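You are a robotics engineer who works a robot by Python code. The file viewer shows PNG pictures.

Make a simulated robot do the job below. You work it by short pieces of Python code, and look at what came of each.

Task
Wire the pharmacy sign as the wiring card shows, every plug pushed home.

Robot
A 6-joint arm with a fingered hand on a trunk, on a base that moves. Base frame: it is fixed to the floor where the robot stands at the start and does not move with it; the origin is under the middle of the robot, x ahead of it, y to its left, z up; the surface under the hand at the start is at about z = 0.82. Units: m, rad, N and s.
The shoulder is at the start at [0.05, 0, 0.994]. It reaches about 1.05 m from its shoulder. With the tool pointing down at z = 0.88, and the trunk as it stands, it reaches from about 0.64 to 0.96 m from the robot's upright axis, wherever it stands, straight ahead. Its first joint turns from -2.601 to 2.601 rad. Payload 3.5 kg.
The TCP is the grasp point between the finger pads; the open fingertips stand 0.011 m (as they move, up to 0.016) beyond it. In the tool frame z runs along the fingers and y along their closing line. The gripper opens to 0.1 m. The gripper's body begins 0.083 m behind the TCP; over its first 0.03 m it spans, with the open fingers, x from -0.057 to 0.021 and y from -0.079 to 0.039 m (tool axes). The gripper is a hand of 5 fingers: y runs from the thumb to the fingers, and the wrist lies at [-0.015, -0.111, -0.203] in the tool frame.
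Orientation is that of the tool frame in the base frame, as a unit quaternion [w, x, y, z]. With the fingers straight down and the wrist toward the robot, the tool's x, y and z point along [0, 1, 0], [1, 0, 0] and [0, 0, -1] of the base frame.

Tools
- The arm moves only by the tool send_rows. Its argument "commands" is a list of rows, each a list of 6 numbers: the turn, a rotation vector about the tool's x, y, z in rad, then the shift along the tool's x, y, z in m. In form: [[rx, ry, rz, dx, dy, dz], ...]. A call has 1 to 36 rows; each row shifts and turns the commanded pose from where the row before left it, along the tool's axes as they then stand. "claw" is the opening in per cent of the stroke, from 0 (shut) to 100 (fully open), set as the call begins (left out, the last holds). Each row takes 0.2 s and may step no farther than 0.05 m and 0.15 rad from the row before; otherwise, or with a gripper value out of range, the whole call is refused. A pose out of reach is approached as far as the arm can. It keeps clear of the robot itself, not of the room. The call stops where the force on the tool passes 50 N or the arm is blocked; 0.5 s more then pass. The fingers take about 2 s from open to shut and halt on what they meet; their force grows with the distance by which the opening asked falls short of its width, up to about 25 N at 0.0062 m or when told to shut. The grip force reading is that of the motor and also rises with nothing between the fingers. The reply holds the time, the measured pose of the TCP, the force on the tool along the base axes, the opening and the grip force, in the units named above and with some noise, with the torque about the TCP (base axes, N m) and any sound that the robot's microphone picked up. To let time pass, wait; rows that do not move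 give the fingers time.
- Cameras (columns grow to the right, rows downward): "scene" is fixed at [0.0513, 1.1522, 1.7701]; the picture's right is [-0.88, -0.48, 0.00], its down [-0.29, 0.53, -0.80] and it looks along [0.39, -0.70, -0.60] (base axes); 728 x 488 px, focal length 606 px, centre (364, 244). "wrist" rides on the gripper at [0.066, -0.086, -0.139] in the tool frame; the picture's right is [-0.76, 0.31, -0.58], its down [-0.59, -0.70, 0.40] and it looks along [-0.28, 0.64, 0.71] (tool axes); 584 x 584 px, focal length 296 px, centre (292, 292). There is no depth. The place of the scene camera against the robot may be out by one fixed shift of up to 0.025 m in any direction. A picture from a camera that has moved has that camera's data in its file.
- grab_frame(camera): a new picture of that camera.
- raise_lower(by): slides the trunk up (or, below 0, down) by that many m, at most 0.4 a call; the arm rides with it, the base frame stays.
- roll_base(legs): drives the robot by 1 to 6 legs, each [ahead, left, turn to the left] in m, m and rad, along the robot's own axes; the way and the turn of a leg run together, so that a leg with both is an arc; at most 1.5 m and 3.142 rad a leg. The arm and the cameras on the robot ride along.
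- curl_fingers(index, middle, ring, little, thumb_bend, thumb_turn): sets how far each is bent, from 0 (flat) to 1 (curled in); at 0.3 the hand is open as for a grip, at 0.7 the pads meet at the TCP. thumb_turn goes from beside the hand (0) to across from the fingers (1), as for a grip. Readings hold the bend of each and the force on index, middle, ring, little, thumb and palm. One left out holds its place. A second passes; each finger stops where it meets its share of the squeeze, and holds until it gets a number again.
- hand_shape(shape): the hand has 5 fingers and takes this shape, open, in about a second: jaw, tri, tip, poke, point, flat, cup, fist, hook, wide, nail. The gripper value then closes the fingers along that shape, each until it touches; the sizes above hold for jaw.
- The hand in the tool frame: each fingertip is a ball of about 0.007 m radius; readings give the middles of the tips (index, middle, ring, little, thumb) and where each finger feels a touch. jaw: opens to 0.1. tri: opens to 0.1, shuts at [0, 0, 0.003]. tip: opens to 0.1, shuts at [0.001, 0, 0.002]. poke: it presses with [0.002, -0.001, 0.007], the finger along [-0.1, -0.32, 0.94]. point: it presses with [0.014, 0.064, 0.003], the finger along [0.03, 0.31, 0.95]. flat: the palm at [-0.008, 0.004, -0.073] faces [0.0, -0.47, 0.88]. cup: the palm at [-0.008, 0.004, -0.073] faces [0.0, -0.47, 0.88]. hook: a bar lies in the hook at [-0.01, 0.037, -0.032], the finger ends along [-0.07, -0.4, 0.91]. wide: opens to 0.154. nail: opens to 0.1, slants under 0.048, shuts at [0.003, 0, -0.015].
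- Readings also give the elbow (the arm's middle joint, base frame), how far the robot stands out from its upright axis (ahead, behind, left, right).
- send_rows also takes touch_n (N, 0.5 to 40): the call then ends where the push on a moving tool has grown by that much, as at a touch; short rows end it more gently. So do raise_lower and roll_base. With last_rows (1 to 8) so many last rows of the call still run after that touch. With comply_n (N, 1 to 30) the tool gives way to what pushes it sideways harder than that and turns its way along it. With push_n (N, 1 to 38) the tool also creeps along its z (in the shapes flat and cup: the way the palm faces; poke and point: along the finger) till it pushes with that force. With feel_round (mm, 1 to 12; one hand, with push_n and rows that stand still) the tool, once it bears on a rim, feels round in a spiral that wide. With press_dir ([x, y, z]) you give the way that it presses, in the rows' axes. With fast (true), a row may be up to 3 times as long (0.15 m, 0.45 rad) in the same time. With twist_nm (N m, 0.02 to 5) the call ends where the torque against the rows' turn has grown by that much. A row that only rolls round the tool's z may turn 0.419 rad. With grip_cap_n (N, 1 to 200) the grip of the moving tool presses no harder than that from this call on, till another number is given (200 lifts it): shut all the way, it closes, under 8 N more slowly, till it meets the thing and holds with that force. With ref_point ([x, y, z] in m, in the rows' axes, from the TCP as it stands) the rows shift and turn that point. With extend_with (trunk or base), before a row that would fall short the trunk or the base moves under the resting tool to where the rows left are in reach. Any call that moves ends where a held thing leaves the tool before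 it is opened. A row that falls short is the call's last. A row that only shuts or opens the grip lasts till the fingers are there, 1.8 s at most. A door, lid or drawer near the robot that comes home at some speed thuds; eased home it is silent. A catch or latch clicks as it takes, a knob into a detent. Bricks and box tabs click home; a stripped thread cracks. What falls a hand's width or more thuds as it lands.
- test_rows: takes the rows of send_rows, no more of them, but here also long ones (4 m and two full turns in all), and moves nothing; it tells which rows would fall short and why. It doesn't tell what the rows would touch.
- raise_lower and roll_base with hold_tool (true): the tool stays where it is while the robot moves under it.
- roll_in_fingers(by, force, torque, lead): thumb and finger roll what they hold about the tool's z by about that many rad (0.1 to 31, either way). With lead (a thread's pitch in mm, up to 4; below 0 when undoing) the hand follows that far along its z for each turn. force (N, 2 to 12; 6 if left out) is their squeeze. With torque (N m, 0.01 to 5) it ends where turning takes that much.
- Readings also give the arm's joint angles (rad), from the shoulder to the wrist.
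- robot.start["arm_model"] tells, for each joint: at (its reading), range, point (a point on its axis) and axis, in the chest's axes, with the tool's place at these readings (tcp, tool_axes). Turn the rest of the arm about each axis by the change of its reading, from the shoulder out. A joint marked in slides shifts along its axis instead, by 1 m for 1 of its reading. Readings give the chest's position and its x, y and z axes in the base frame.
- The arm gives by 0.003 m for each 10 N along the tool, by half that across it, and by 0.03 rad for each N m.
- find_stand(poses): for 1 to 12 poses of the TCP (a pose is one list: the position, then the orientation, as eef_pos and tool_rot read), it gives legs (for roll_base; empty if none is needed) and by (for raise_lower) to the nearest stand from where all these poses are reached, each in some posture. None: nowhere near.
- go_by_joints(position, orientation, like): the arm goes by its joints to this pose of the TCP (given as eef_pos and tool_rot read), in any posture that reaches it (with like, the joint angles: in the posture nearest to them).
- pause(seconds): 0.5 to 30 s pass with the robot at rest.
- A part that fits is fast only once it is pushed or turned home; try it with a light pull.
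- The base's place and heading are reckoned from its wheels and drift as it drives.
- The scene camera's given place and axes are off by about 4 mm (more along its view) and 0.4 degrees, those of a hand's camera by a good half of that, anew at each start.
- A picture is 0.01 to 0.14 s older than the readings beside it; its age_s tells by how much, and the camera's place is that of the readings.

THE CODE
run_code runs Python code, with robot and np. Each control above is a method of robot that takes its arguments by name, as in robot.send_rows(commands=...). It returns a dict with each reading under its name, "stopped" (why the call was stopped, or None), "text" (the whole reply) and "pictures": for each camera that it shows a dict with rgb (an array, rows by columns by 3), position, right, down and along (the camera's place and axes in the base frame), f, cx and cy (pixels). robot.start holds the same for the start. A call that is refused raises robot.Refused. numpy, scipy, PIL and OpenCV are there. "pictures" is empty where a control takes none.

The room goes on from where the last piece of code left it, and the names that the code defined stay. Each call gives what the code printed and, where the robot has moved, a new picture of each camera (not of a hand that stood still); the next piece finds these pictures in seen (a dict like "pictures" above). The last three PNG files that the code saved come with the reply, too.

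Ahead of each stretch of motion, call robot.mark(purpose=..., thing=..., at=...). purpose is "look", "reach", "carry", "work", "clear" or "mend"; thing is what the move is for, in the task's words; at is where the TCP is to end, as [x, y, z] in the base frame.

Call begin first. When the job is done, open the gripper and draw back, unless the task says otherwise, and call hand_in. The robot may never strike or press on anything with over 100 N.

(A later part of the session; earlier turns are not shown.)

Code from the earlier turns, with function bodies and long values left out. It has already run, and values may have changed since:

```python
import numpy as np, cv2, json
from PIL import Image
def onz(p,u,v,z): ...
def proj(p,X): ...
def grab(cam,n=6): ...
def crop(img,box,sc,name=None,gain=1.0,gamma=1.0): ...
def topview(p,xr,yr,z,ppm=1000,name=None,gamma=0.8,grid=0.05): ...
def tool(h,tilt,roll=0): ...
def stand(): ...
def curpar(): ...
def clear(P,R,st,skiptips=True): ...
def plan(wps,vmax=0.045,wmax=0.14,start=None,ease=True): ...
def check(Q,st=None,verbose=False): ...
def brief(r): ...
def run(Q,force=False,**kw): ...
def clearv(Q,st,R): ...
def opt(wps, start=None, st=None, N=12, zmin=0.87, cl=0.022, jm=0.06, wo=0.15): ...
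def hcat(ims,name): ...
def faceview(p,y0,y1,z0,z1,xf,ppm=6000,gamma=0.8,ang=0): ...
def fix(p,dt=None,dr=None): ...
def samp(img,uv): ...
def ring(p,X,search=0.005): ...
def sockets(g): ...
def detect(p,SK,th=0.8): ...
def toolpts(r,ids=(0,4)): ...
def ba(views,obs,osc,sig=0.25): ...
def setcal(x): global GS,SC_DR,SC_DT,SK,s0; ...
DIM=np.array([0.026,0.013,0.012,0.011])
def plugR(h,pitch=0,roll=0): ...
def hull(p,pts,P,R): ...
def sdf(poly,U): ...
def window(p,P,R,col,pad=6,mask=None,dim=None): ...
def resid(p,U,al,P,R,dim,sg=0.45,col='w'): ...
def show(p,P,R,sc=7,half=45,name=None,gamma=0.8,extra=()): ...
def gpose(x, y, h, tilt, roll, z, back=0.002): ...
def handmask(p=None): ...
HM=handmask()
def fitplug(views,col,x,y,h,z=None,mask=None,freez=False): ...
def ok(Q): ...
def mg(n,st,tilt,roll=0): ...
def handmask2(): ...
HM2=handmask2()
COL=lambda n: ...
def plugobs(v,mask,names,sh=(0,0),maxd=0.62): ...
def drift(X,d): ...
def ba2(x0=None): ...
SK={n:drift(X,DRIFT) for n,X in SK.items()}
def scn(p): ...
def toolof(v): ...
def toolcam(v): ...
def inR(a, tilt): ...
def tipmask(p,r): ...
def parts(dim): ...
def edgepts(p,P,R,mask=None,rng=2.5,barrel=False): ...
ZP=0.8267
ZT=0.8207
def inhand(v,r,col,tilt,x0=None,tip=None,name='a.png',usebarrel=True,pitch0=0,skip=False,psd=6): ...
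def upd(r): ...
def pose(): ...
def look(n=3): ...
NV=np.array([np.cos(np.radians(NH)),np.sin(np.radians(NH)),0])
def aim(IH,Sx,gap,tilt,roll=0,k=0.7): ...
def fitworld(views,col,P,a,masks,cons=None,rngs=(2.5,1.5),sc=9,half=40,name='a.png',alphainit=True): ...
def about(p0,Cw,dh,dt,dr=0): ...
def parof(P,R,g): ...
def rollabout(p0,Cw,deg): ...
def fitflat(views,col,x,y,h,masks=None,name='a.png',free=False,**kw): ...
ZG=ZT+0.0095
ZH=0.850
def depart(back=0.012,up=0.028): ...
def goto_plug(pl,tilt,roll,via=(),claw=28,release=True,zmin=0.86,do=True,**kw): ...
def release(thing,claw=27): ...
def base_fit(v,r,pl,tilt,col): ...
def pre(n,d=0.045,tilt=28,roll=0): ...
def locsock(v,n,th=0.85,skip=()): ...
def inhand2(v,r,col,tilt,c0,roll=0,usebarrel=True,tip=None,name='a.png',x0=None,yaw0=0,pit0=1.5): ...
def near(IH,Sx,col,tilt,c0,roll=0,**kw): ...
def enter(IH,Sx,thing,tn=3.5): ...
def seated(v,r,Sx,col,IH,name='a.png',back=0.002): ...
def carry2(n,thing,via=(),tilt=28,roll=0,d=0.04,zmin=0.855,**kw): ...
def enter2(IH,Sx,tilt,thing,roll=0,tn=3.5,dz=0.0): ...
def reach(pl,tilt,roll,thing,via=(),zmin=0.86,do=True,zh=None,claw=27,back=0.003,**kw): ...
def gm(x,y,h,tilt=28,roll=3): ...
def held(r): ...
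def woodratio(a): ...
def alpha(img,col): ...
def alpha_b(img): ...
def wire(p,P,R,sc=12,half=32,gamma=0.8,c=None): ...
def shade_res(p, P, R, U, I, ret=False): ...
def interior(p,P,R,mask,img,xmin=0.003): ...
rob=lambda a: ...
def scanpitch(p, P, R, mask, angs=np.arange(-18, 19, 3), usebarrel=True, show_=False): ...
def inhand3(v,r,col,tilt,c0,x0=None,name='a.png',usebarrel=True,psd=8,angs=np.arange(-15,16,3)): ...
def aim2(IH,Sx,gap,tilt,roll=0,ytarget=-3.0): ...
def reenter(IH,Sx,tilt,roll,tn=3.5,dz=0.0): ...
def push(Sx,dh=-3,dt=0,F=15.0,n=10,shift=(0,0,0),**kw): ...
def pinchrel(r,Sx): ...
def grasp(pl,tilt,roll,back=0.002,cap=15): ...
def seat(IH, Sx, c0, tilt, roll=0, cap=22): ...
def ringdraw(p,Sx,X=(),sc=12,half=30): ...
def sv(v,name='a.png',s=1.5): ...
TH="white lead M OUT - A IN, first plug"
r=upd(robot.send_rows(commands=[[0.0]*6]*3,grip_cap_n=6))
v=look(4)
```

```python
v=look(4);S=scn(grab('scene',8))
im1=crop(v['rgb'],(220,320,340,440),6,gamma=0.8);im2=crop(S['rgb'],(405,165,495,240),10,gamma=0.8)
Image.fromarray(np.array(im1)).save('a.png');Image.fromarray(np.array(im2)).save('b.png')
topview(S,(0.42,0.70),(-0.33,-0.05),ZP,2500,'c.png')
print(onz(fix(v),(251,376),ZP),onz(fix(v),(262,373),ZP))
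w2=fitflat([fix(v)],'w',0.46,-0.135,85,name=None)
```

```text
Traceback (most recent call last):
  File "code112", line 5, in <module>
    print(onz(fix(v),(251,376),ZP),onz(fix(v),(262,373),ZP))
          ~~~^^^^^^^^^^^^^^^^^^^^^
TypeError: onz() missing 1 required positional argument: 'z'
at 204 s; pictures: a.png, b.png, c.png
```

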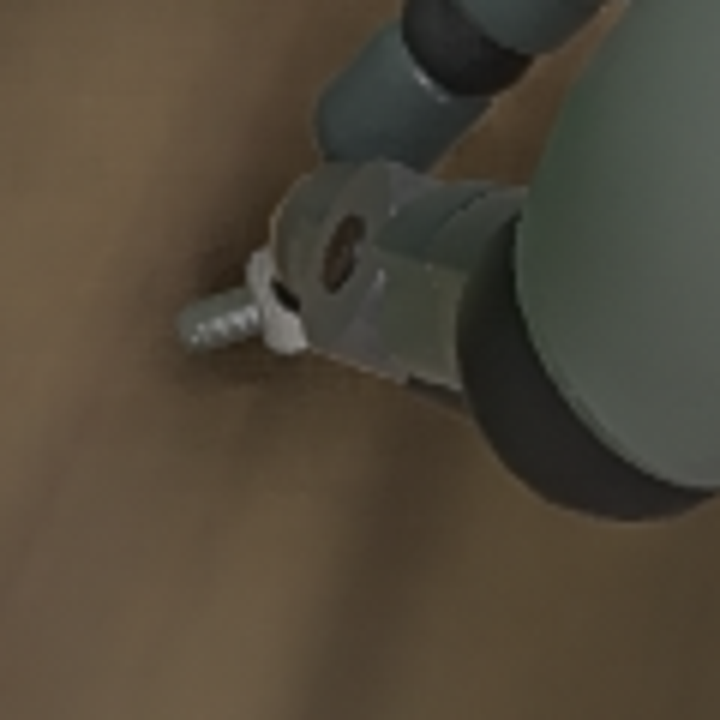

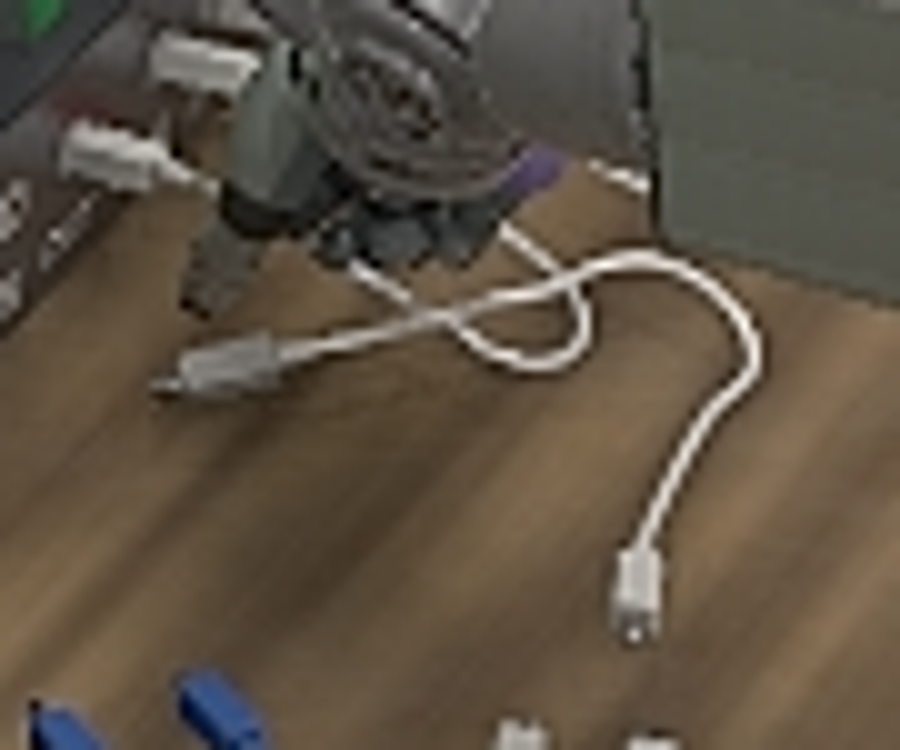

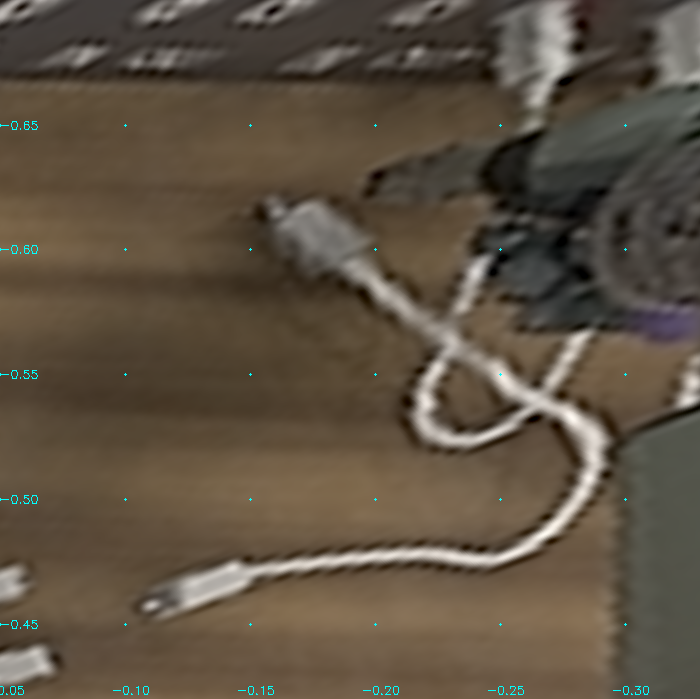

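```python
print(onz(fix(v),251,376,ZP),onz(fix(v),262,373,ZP))
pl=np.array([0.604,-0.176,50.]);print(gm(*pl,28,2))
g=gpose(*pl,28,2,ZH,0.002);p=curpar();m=(p+g)/2;m[2]=0.866
Q=plan([m,g]);check(Q);ok(Q)
robot.mark(purpose="mend",thing=TH,at=[float(k) for k in gpose(*pl,28,2,ZG)[:3]])
r=run(Q,claw=28,grip_cap_n=15);v=look();pl=fitflat([fix(v)],'w',*pl,name='b.png');pf=fitflat([fix(v)],'w',*pl,name='c.png',free=True)
```

```text
[ 0.6196 -0.158   0.8267] [ 0.6133 -0.1628  0.8267]
 0.59  0.62/1 c0.017
rows 8 margin 0.608 joint 3 row 1 clear (0.0367, 'table', 5) row 7 max joint step 0.32
rows 8 margin 0.608 joint 3 row 1 clear (0.0367, 'table', 5) row 7 max joint step 0.32
t 206.2 stop: None | pose [ 0.602  -0.1786  0.853 ] [49.8 27.9  1.6] F [-0.3, 0.6, 0.1] gap 0.0264 grip 0.0 ff 0.0 0.0 {}
flat [ 0.6039 -0.171   0.8267] [30.1  0.   0. ]
flat [ 0.6051 -0.1723  0.8256] [ 43.4  -1.4 -20.3]
at 206 s; pictures: scene, wrist, b.png, c.png
```

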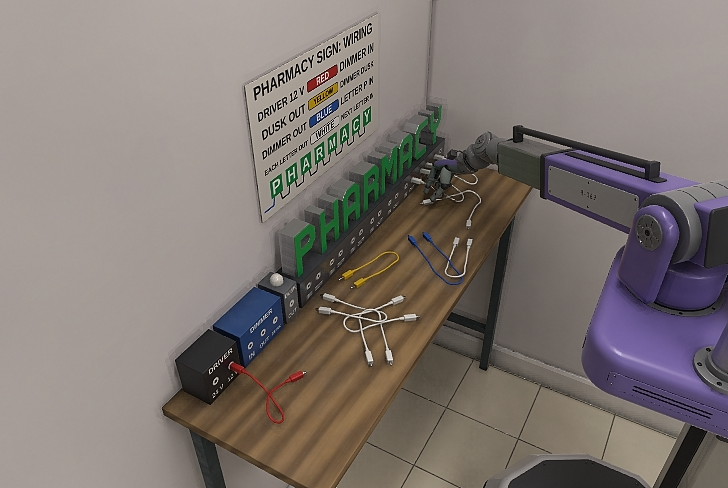

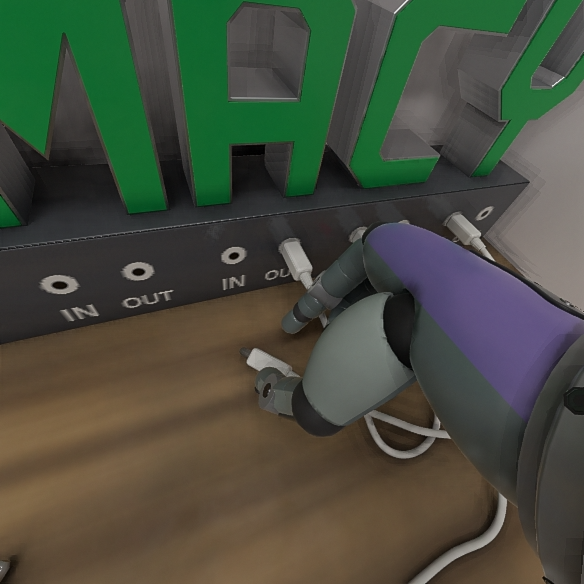

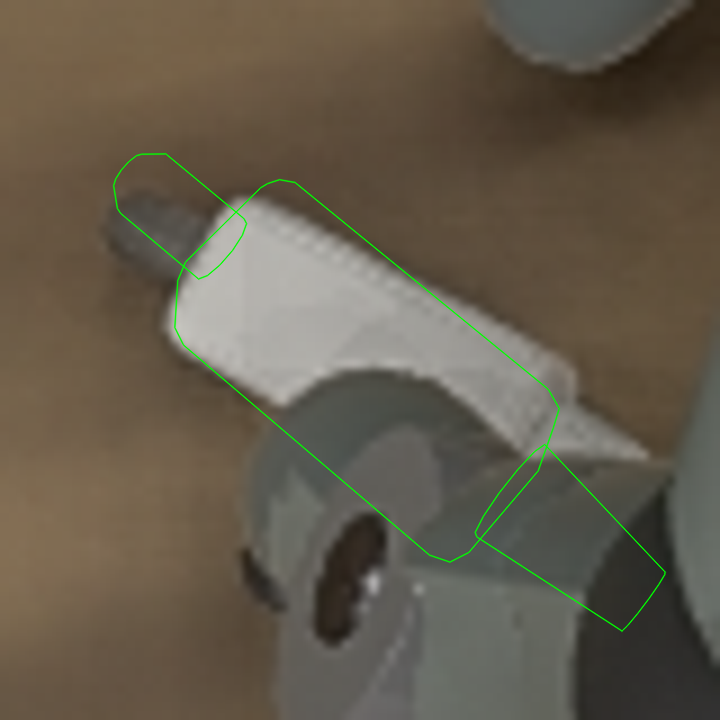

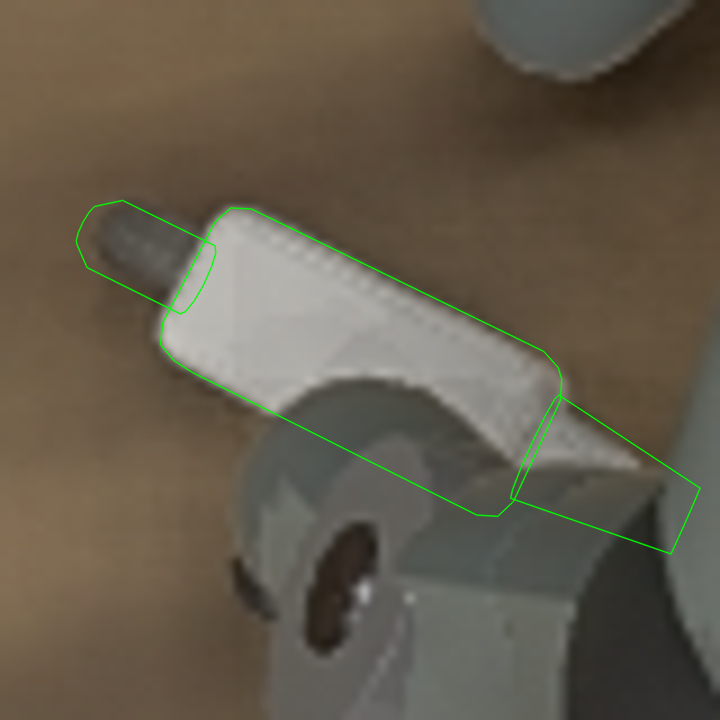

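```python
S2=scn(grab('scene',8));v=look(6)
def lowest(x):
    R=plugR(*x[3:]);P=np.vstack([k for k in parts(DIM)[:3]]);return (P@R.T+x[:3])[:,2].min()
ims=[]
for p0 in (-4,-10,-16):
    cons=lambda x:np.r_[(lowest(x)-ZT)/0.0002,(x[4]-p0)/0.5,(x[5]+32)/4]
    x,im=fitworld([fix(v)],'w',[0.603,-0.172,0.829],[45,p0,-32],[HM|HM2],cons,name=None);print(np.round(x,4));ims.append(im[0])
    ims.append(show(S,x[:3],plugR(*x[3:]),sc=18,half=20))
Image.fromarray(np.vstack([np.hstack([cv2.resize(np.array(i),(420,420)) for i in ims[k::2]]) for k in (0,1)])).save('a.png')
```

```text
[  0.6037  -0.1719   0.8287  40.9187  -4.0045 -24.9213]
[  0.6033  -0.1717   0.8299  38.769  -10.0115 -25.3761]
[  0.6029  -0.1714   0.8309  35.7141 -16.0166 -26.0322]
at 206 s; pictures: a.png
```

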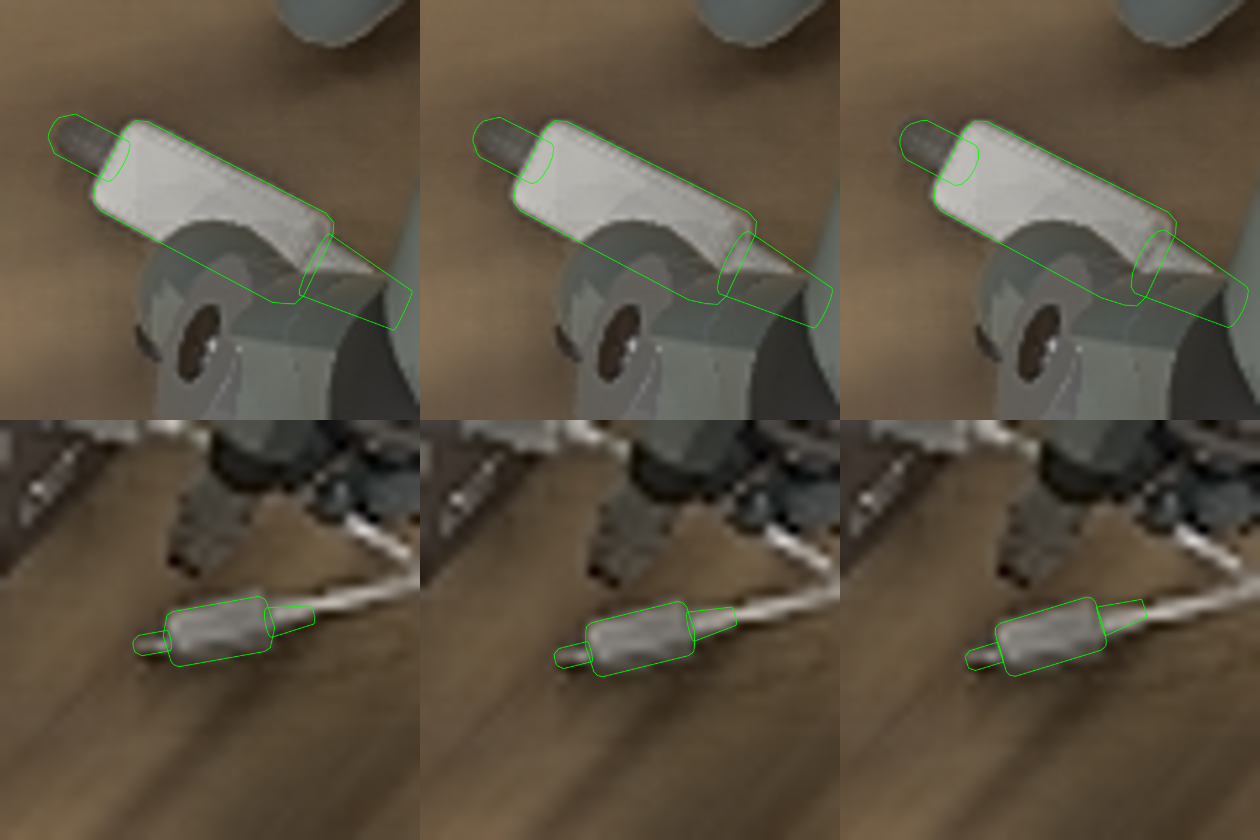

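```python
def grasp2(pl,tilt,roll,back=0.002,cap=10,zs=(0.841,0.835,0.8315,0.829,0.827),lim=0.832):
    Q=np.array([gpose(*pl,tilt,roll,z,back) for z in zs])
    p=curpar()
    if np.abs(p[3:]-Q[0,3:]).max()>6:
        m=(p+Q[0])/2;m[:2]=0.3*p[:2]+0.7*Q[0,:2];m[2]=p[2]-0.002;Q=np.vstack([plan([m,Q[0]],ease=False),Q[1:]])
    r=run(Q,touch_n=2.0,force=True);tp=toolpts(r);print('tips',tp[:,2])
    if tp[:,2].min()>lim: raise Exception('tips stopped high')
    vg=look(2)
    r=upd(robot.send_rows(commands=[[0.0]*6],claw=0,grip_cap_n=cap));brief(r);print(r.get('touch'),r['fingertips'][0],r['fingertips'][4])
    return r,vg
pl=np.array([0.6034,-0.1717,39.5]);print(gm(*pl,21,-12),clear(gpose(*pl,21,-12,0.830)[:3],tool(39.5,21,-12),stand()))
r,vg=grasp2(pl,21,-12,back=0.001,zs=(0.842,0.837,0.8335,0.831,0.829))
v=look(4);crop(v['rgb'],(220,300,340,410),8,name='a.png',gamma=0.8)
```

```text
0.53  0.56/1 c0.024 (0.0238, 'table', 7)
rows 7 margin 0.531 joint 1 row 6 clear (0.0228, 'table', 7) row 6 max joint step 0.18
t 208.1 stop: stopped in row 7: the force on the tool changed by as much as was asked; the commanded pose now lies on the row's line, as far along as the tool got | pose [ 0.5998 -0.1722  0.8359] [ 39.6  21.1 -11.5] F [-0.4, -0.3, 1.2] gap 0.0257 grip 0.0 ff 0.1 1.3 {}
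tips [0.8362 0.8291]
t 210.6 stop: None | pose [ 0.5999 -0.1722  0.8356] [ 39.6  21.2 -11.6] F [0.2, 0.4, -0.3] gap 0.0153 grip 10.0 ff 6.9 6.9 {'mean force': [-0.05, 0.04, 0.25]}
[[0.0009, 0.0115, 0.0035], None, None, None, [0.0002, -0.0009, 0.0028]] [0.0003, 0.0165, 0.003] [0.0007, -0.0056, 0.0018]
at 211 s; pictures: scene, wrist, a.png
```

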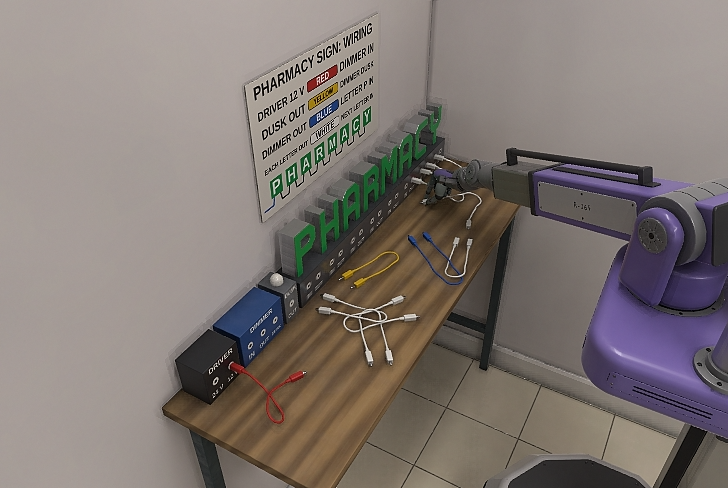

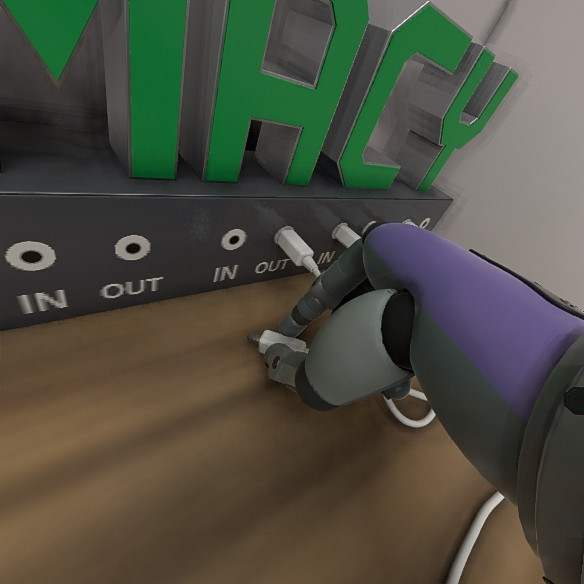

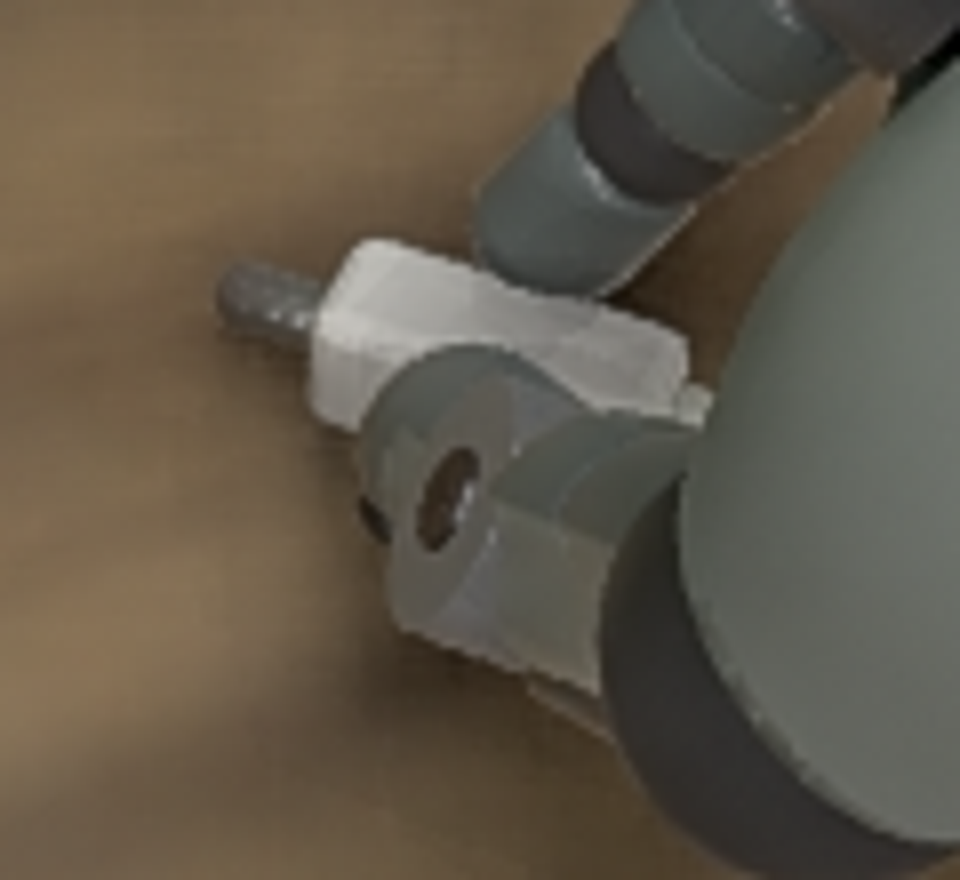

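```python
p=fix(v);Pt,Rt=toolof(v);tc=[Pt+Rt@np.array(r['touch'][i]) for i in (0,4)];mid=(tc[0]+tc[1])/2;print(tc)
ims=[]
for gapz in (0,0.0015,0.003):
    def cons(x):
        R=plugR(*x[3:]);c=[(t-x[:3])@R for t in tc]
        return np.r_[(lowest(x)-ZT-gapz)/0.0002,(x[4]+8)/3,(x[5]+8)/8,(c[0][0]-c[1][0])/0.0015]
    x,im=fitworld([p],'w',[mid[0],mid[1],0.83],[40,-8,-8],[tipmask(toolcam(v),r)],cons,name=None);R=plugR(*x[3:])
    print(np.round(x,4),[np.round((t-x[:3])@R*1000,1) for t in tc],'c(tool)',np.round(Rt.T@(x[:3]-Pt)*1000,1));ims.append(im[0])
Image.fromarray(np.hstack([cv2.resize(np.array(i),(480,480)) for i in ims])).save('a.png')
```

```text
[array([ 0.6103, -0.1793,  0.8356]), array([ 0.6018, -0.1704,  0.8335])]
[  0.6059  -0.175    0.8292  40.259   -8.4533 -15.6393] [array([-0.4, -7.5,  4.5]), array([-0.9,  4.8,  5.8])] c(tool) [-1.5  4.3  8. ]
[  0.605   -0.174    0.8308  40.2364  -8.3383 -17.233 ] [array([-0.1, -8.5,  2.5]), array([-0.6,  3.8,  4. ])] c(tool) [-0.9  3.3  6.3]
[  0.6042  -0.1731   0.8322  40.431   -7.946  -19.0077] [array([ 0.2, -9.3,  0.4]), array([-0.3,  3. ,  2.4])] c(tool) [-0.4  2.4  4.7]
at 211 s; pictures: a.png
```

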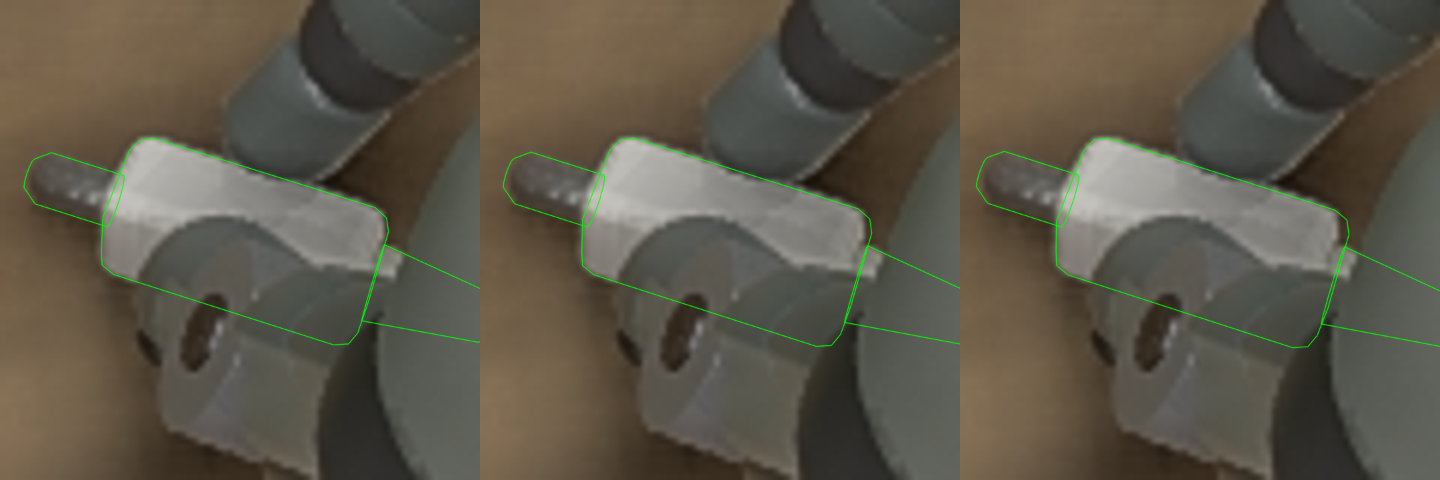

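```python
pin_t=(np.array(r['touch'][0])+r['touch'][4])/2
def at_(z,tilt,roll,h=39.8): return np.r_[np.array([mid[0],mid[1],z])-tool(h,tilt,roll)@pin_t,h,tilt,roll]
Q=np.array([at_(0.8330,24,-8),at_(0.8315,27,-4),at_(0.8295,28,-2),at_(0.8275,28,-1)])
r=run(Q,grip_cap_n=4,touch_n=9);print(r.get('touch'),toolpts(r)[:,2])
v=look(4);crop(v['rgb'],(220,300,340,410),8,name='a.png',gamma=0.8)
```

```text
rows 4 margin 0.550 joint 1 row 0 clear (0.0152, 'table', 5) row 3 max joint step 0.08
t 211.9 stop: None | pose [ 0.5994 -0.1711  0.8313] [39.7 28.  -1.2] F [-0.5, 0.8, 5.2] gap 0.0154 grip 3.9 ff 3.3 7.0 {}
[[0.0012, 0.0121, 0.0026], None, None, None, [-0.0009, -0.0027, 0.0059]] [0.8287 0.8293]
at 212 s; pictures: scene, wrist, a.png
```

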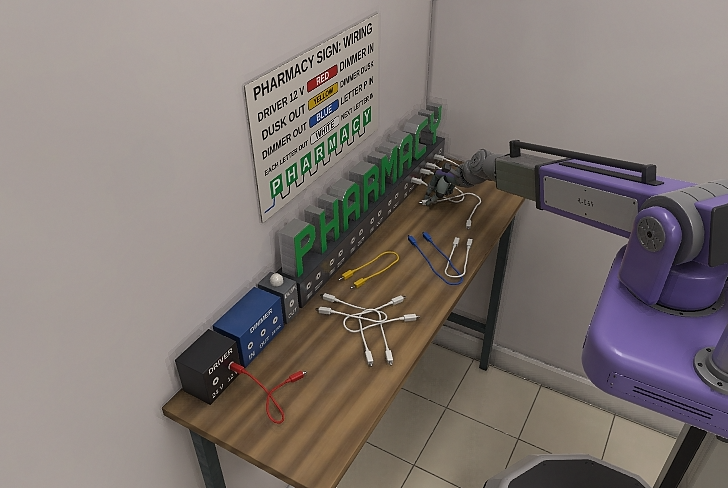

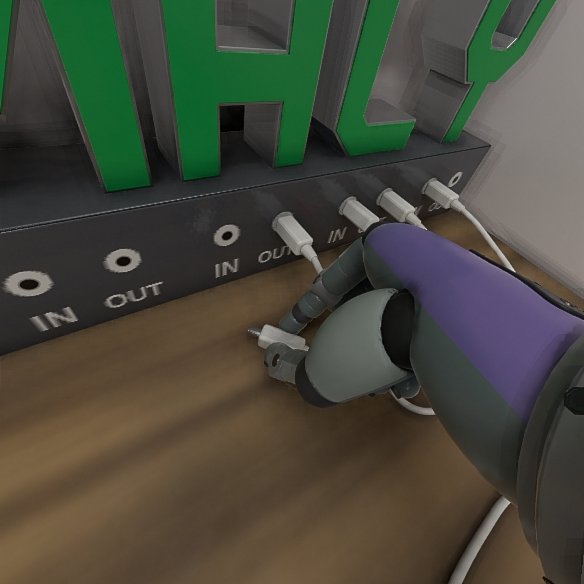

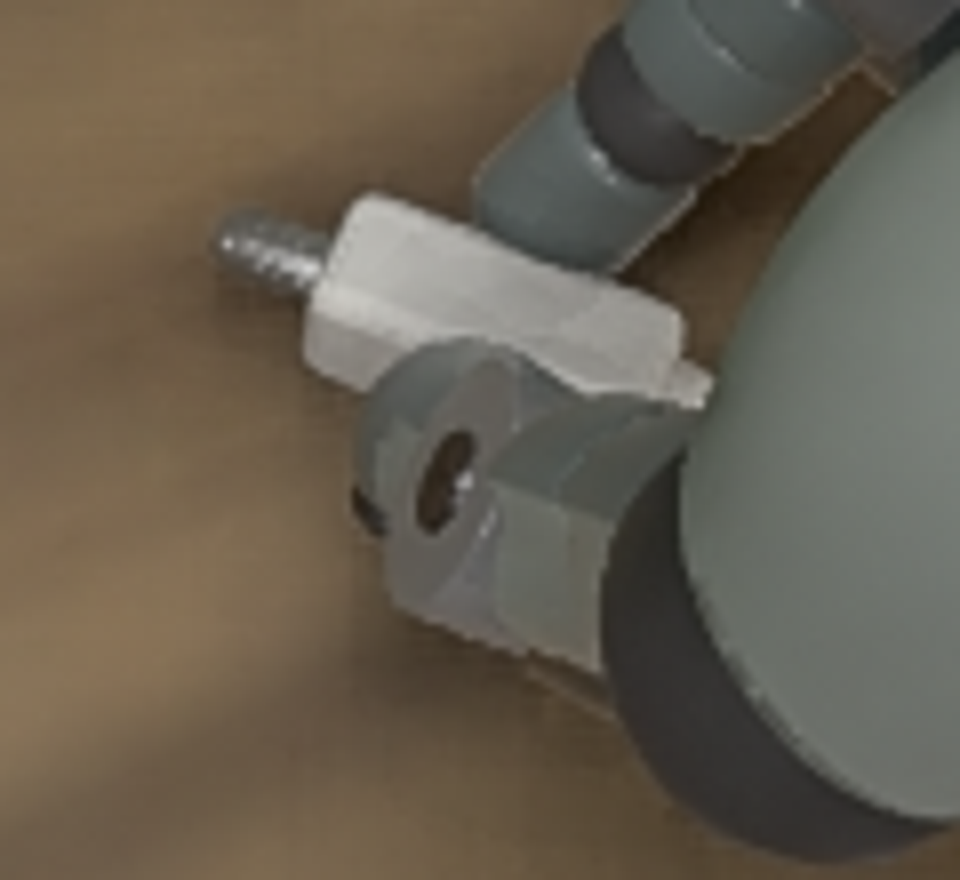

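```python
rr=dict(r);rr['touch']=[r['touch'][0],None,None,None,[0.0005,0.0002,0.002]]
c0,im=base_fit(v,rr,pl,28,'w')
def carry3(n,thing,via=(),tilt=28,roll=0,d=0.04,zmin=0.855,cap=None,lift=0.018,**kw):
    p=curpar();a=p.copy();a[2]+=lift;g=pre(n,d,tilt,roll)
    Q=np.vstack([a,opt(list(via)+[g],start=a,zmin=min(zmin,a[2]),**kw)])
    if cap: Q=np.vstack([p+[0,0,0.001,0,0,0],p+[0,0,0.002,0,0,0],Q])
    if check(Q[3 if cap else 1:]) and ok(Q):
        robot.mark(purpose="carry",thing=thing,at=[float(k) for k in pre(n,0.0,tilt,roll)[:3]])
        return run(Q,force=True,**({'grip_cap_n':cap} if cap else {}))
    raise Exception('path')
r=carry3('A2in',TH,cap=11,d=0.035);print(r['touch'],r['fingertips'][0],r['fingertips'][4])
v=look();Sx=locsock(v,'A2in');print(Sx);IH=inhand3(v,r,'w',28,c0)
```

```text
on table: c(tool) [0.8 5.8 6.5] dyaw -0.7 roll -7.0 pinch in plug [-1.9 -0.8  3.7]
rows 7 margin 0.601 joint 1 row 0 clear (0.0421, 'table', 5) row 0 max joint step 0.32
rows 10 margin 0.568 joint 1 row 0 clear (0.0188, 'table', 5) row 0 max joint step 0.32
t 214.4 stop: None | pose [ 0.6045 -0.1636  0.8649] [-0.6 28.1 -0.1] F [-0.3, -0.8, -0.5] gap 0.0131 grip 11.1 ff 9.4 9.4 {}
[[0.0011, 0.0116, 0.0028], None, None, None, [0.0007, 0.0, 0.0034]] [0.0008, 0.0171, 0.0038] [0.0012, -0.0055, 0.0019]
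socket A2in offset mm [-1.1 -0.1  0. ] {'Mout': 0.94, 'A2in': 0.95} rms 0.43
[ 0.6695 -0.1673  0.8641]
in hand c [0.4 5.7 6.7] ypr [ 2.2  0.3 -4.2] contacts [[-1.4, -6.1, 3.3], [-1.0, 5.5, 3.5]] tip [21.   4.8 17.5]
scan {-15: np.float64(15.9), -12: np.float64(9.6), -9: np.float64(5.5), -6: np.float64(2.7), -3: np.float64(0.8), 0: np.float64(0.0), 3: np.float64(0.7), 6: np.float64(3.0), 9: np.float64(7.0), 12: np.float64(13.6), 15: np.float64(22.9)}
  final c [0.4 5.7 6.7] ypr [ 2.2  0.3 -3.8] pitch sd 3.3 tip [21.   4.8 17.5]
at 214 s; pictures: scene, wrist, a.png
```

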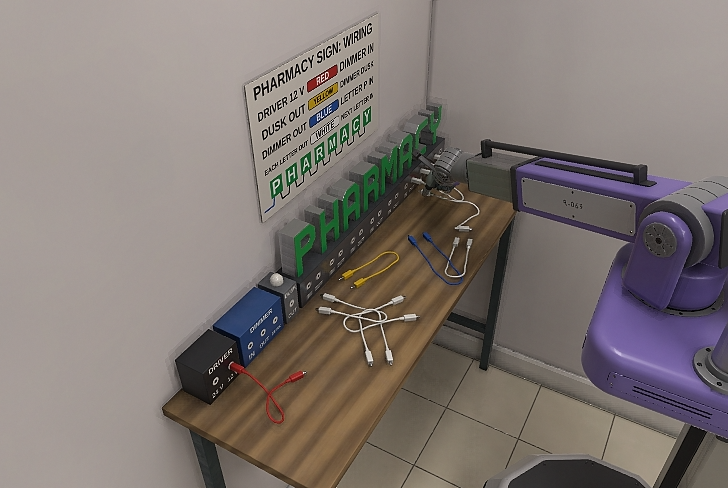

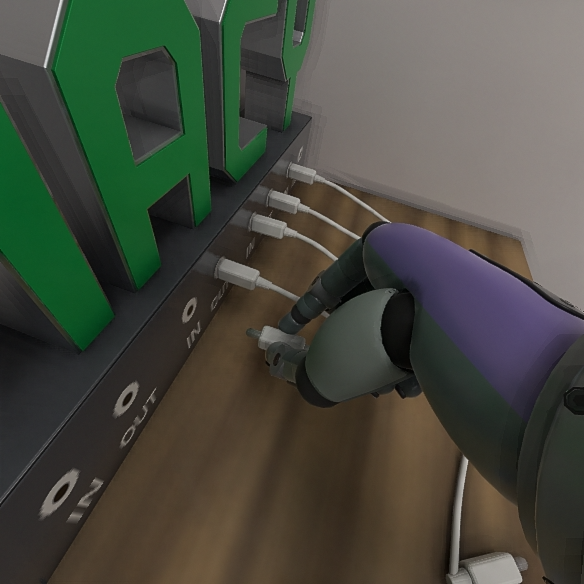

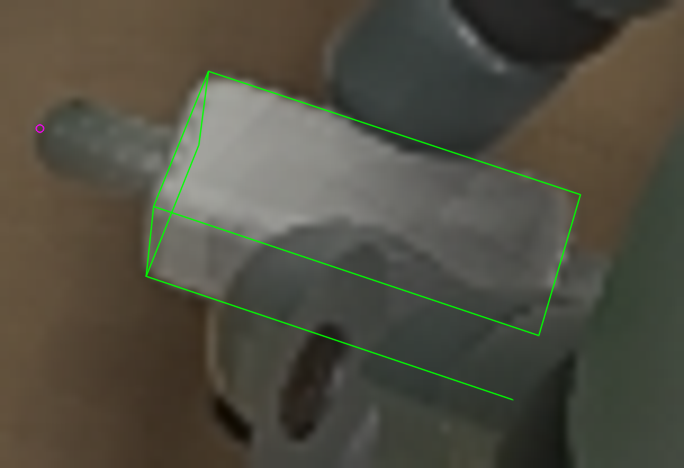

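```python
e,v,r=enter2(IH,Sx,28,"white lead's plug into A IN");pinchrel(r,Sx);print(r['touch'])
crop(v['rgb'],(205,275,335,395),7,name='a.png',gamma=0.8)
```

```text
rows 7 margin 0.625 joint 1 row 0 clear (0.0146, 'letters', 12) row 6 max joint step 0.06
t 216.9 stop: stopped in row 7: the force on the tool changed by as much as was asked; the commanded pose now lies on the row's line, as far along as the tool got | pose [ 0.6433 -0.1589  0.8691] [-5.4 27.7  0.1] F [-1.2, -0.5, -1.3] gap 0.0132 grip 10.3 ff 9.3 9.2 {}
tip-socket mm [1.5 0.1 0.6] None
pinch-socket mm [-23.1   0.3   3.9]
[[0.0017, 0.013, 0.0026], None, None, None, [0.0, 0.0008, 0.0037]]
at 217 s; pictures: scene, wrist, a.png
```

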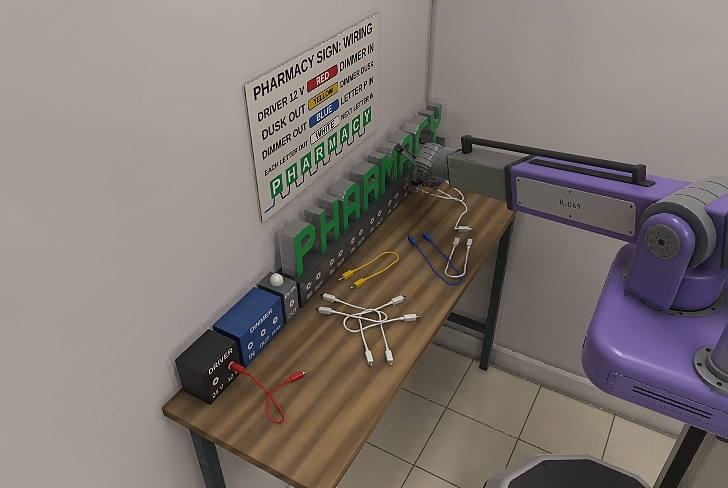

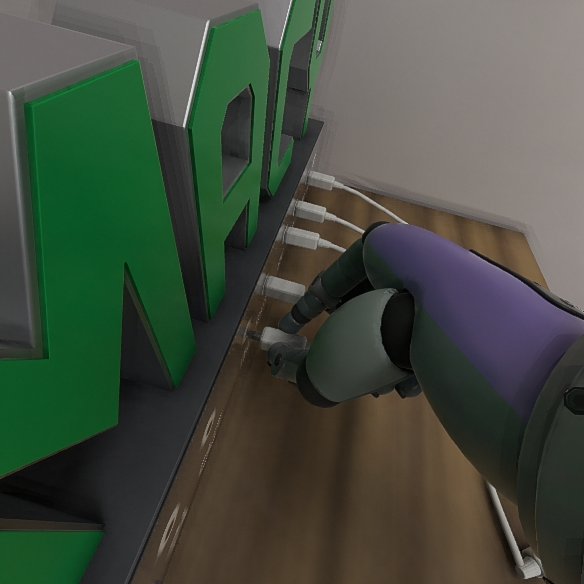

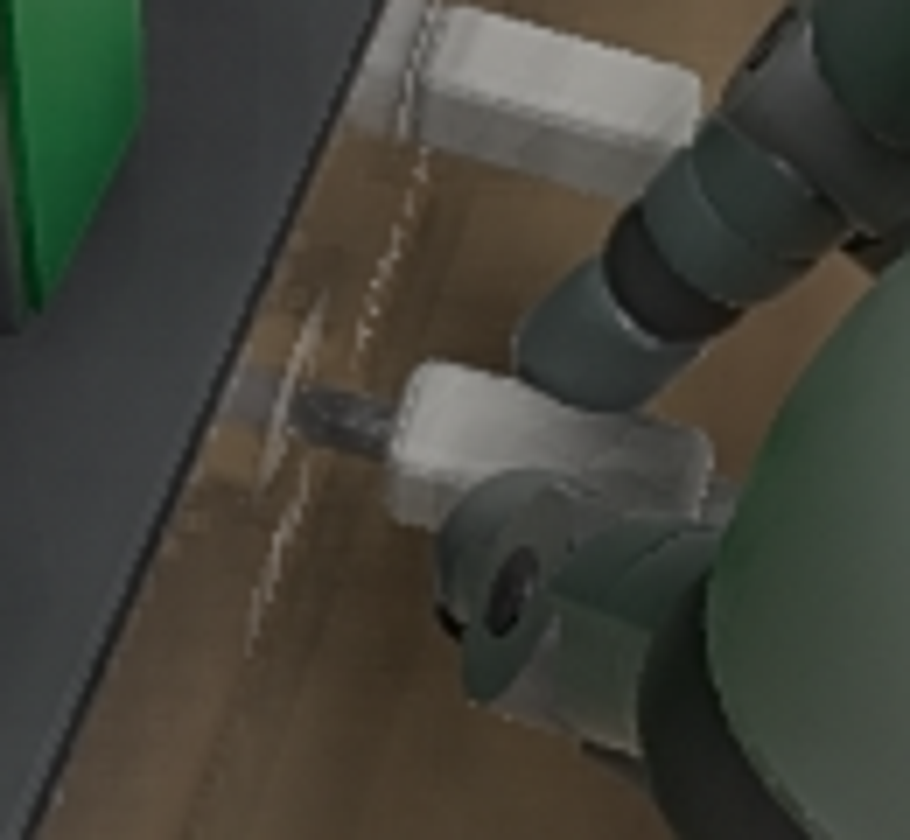

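```python
r,v=push(Sx,dh=0,F=5.5,n=5);pinchrel(r,Sx);print(r['touch']);Pt,Rt=pose();print(np.round((Pt+Rt@IH['tip']-Sx)*1000,1))
crop(v['rgb'],(205,275,335,395),7,name='a.png',gamma=0.8)
```

```text
rows 5 margin 0.641 joint 1 row 0 clear (0.0219, 'letters', 12) row 0 max joint step 0.00
t 218.2 stop: None | pose [ 0.6442 -0.1605  0.8685] [-5.4 27.7  0.1] F [-5.3, 0.6, 0.3] gap 0.0125 grip 11.1 ff 9.7 9.7 {'mean force': [-3.33, 0.3, 0.32]}
pinch-socket mm [-24.6   0.1   3.6]
[[-0.0006, 0.0126, 0.003], None, None, None, [-0.0002, 0.001, 0.0019]]
[ 1.4 -0.4  0.2]
at 218 s; pictures: scene, wrist, a.png
```

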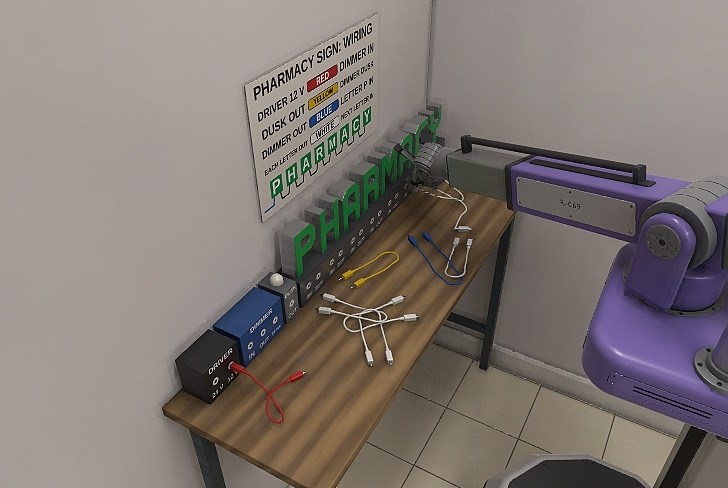

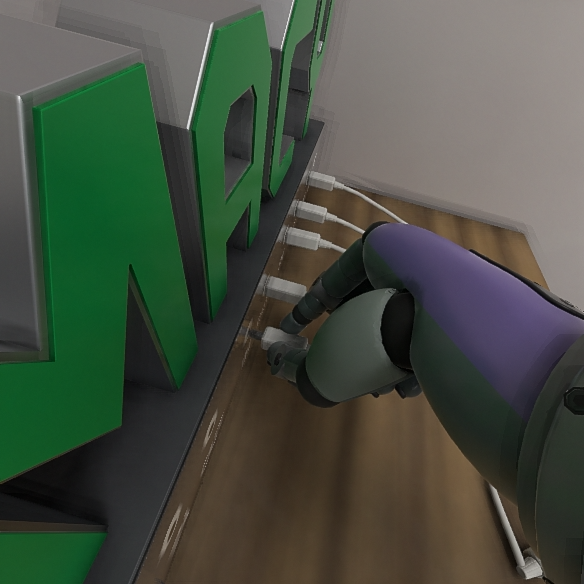

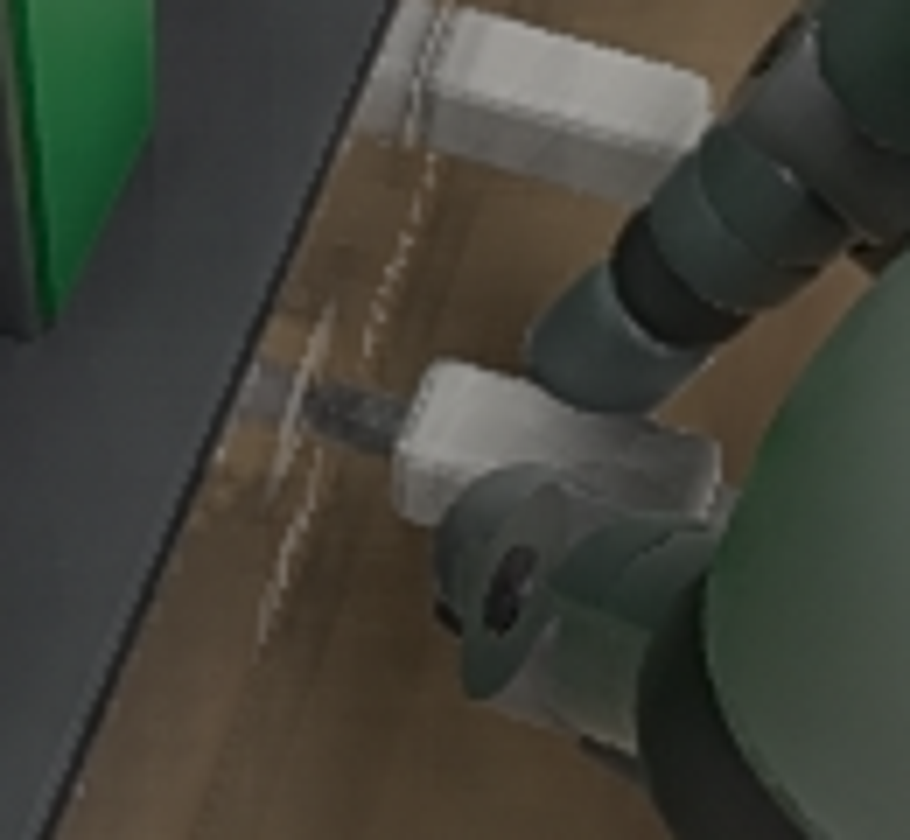

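```python
v=look(8);p=fix(v)
ims=[]
for n in ['Min','Mout','A2in']:
    u=proj(p,SK[n]+(Sx-SK['A2in']));b=(int(u[0])-25,int(u[1])-32,int(u[0])+25,int(u[1])+32)
    im=np.array(crop(v['rgb'],b,10,gamma=0.7)).copy()
    th=np.linspace(0,2*np.pi,40);C=SK[n]+(Sx-SK['A2in'])
    for rad in (0.003,0.008):
        P=np.array([proj(p,C+rad*np.array([0.0087*np.cos(t),np.cos(t),np.sin(t)])) for t in th])
        for q in P: cv2.circle(im,tuple(int(k) for k in (q-b[:2])*10),1,(0,255,0),-1)
    ims.append(im);print(n,u,b)
Image.fromarray(np.hstack(ims)).save('a.png')
```

```text
Min [171.444  531.1564] (146, 499, 196, 563)
Mout [210.8256 429.4975] (185, 397, 235, 461)
A2in [248.3735 332.5721] (223, 300, 273, 364)
at 218 s; pictures: a.png
```

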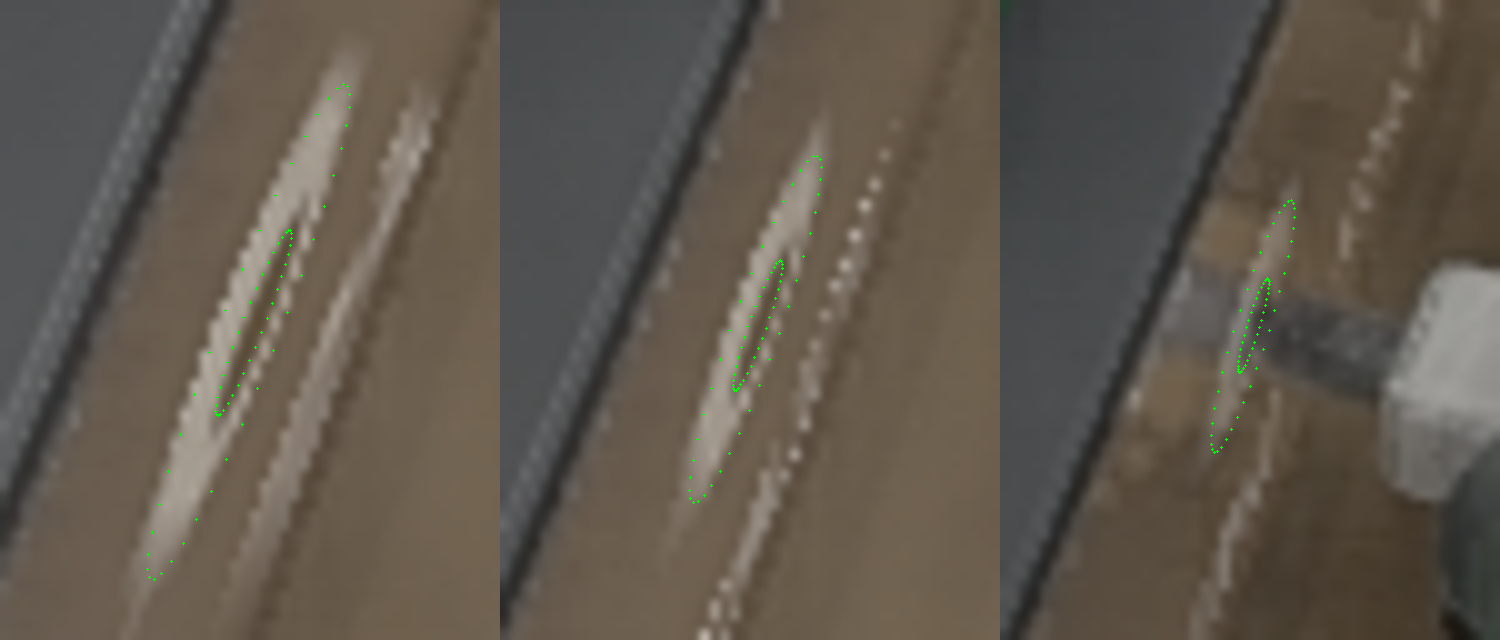

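```python
def shiftray(IH,d):
    J=dict(IH);cam=np.array([0.066,-0.086,-0.139]);u=cam-IH['tip'];u/=np.linalg.norm(u);J['tip']=IH['tip']+u*d;return J
def reenter2(IH,Sx,tilt,roll=0,tn=3.5,backoff=0.0045):
    g=aim2(IH,Sx,0.0,tilt,roll);p=curpar();at=lambda d:g+np.r_[NV*d,0,0,0];pb=p-np.r_[NV*backoff,0,0,0]
    Q=np.array([pb,at(-0.0035),at(0.001),at(0.005),at(0.0085)])
    r=run(Q,touch_n=tn,force=True);v=look();Pt,Rt=pose();e=Pt+Rt@IH['tip']-Sx;print('tip-socket mm',np.round(e*1000,1),r.get('heard'));return e,v,r
print(r['fingertips'][0],r['fingertips'][4])
IH2=shiftray(IH,0.0020)
robot.mark(purpose="mend",thing="white lead's plug into A IN",at=[float(k) for k in aim2(IH2,Sx,-0.0094,28)[:3]])
e,v,r=reenter2(IH2,Sx,28,tn=5);pinchrel(r,Sx);print(r['touch'],r['fingertips'][0],r['fingertips'][4])
crop(v['rgb'],(205,275,335,395),7,name='a.png',gamma=0.8)
```

```text
[0.0, 0.0173, 0.0024] [0.0007, -0.0034, 0.0015]
rows 5 margin 0.636 joint 1 row 1 clear (0.0136, 'letters', 12) row 4 max joint step 0.01
t 219.6 stop: stopped in row 5: the force on the tool changed by as much as was asked; the commanded pose now lies on the row's line, as far along as the tool got | pose [ 0.6446 -0.1603  0.8668] [-5.4 27.7  0.1] F [-1.4, -0.2, 0.6] gap 0.0124 grip 10.4 ff 9.5 9.5 {}
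tip-socket mm [ 1.3  0.6 -0.4] None
pinch-socket mm [-23.9   0.2   1.2]
[[0.0004, 0.0127, 0.0032], None, None, None, [-0.0002, 0.0005, 0.0022]] [0.0, 0.0173, 0.0024] [0.0007, -0.0034, 0.0015]
at 220 s; pictures: scene, wrist, a.png
```

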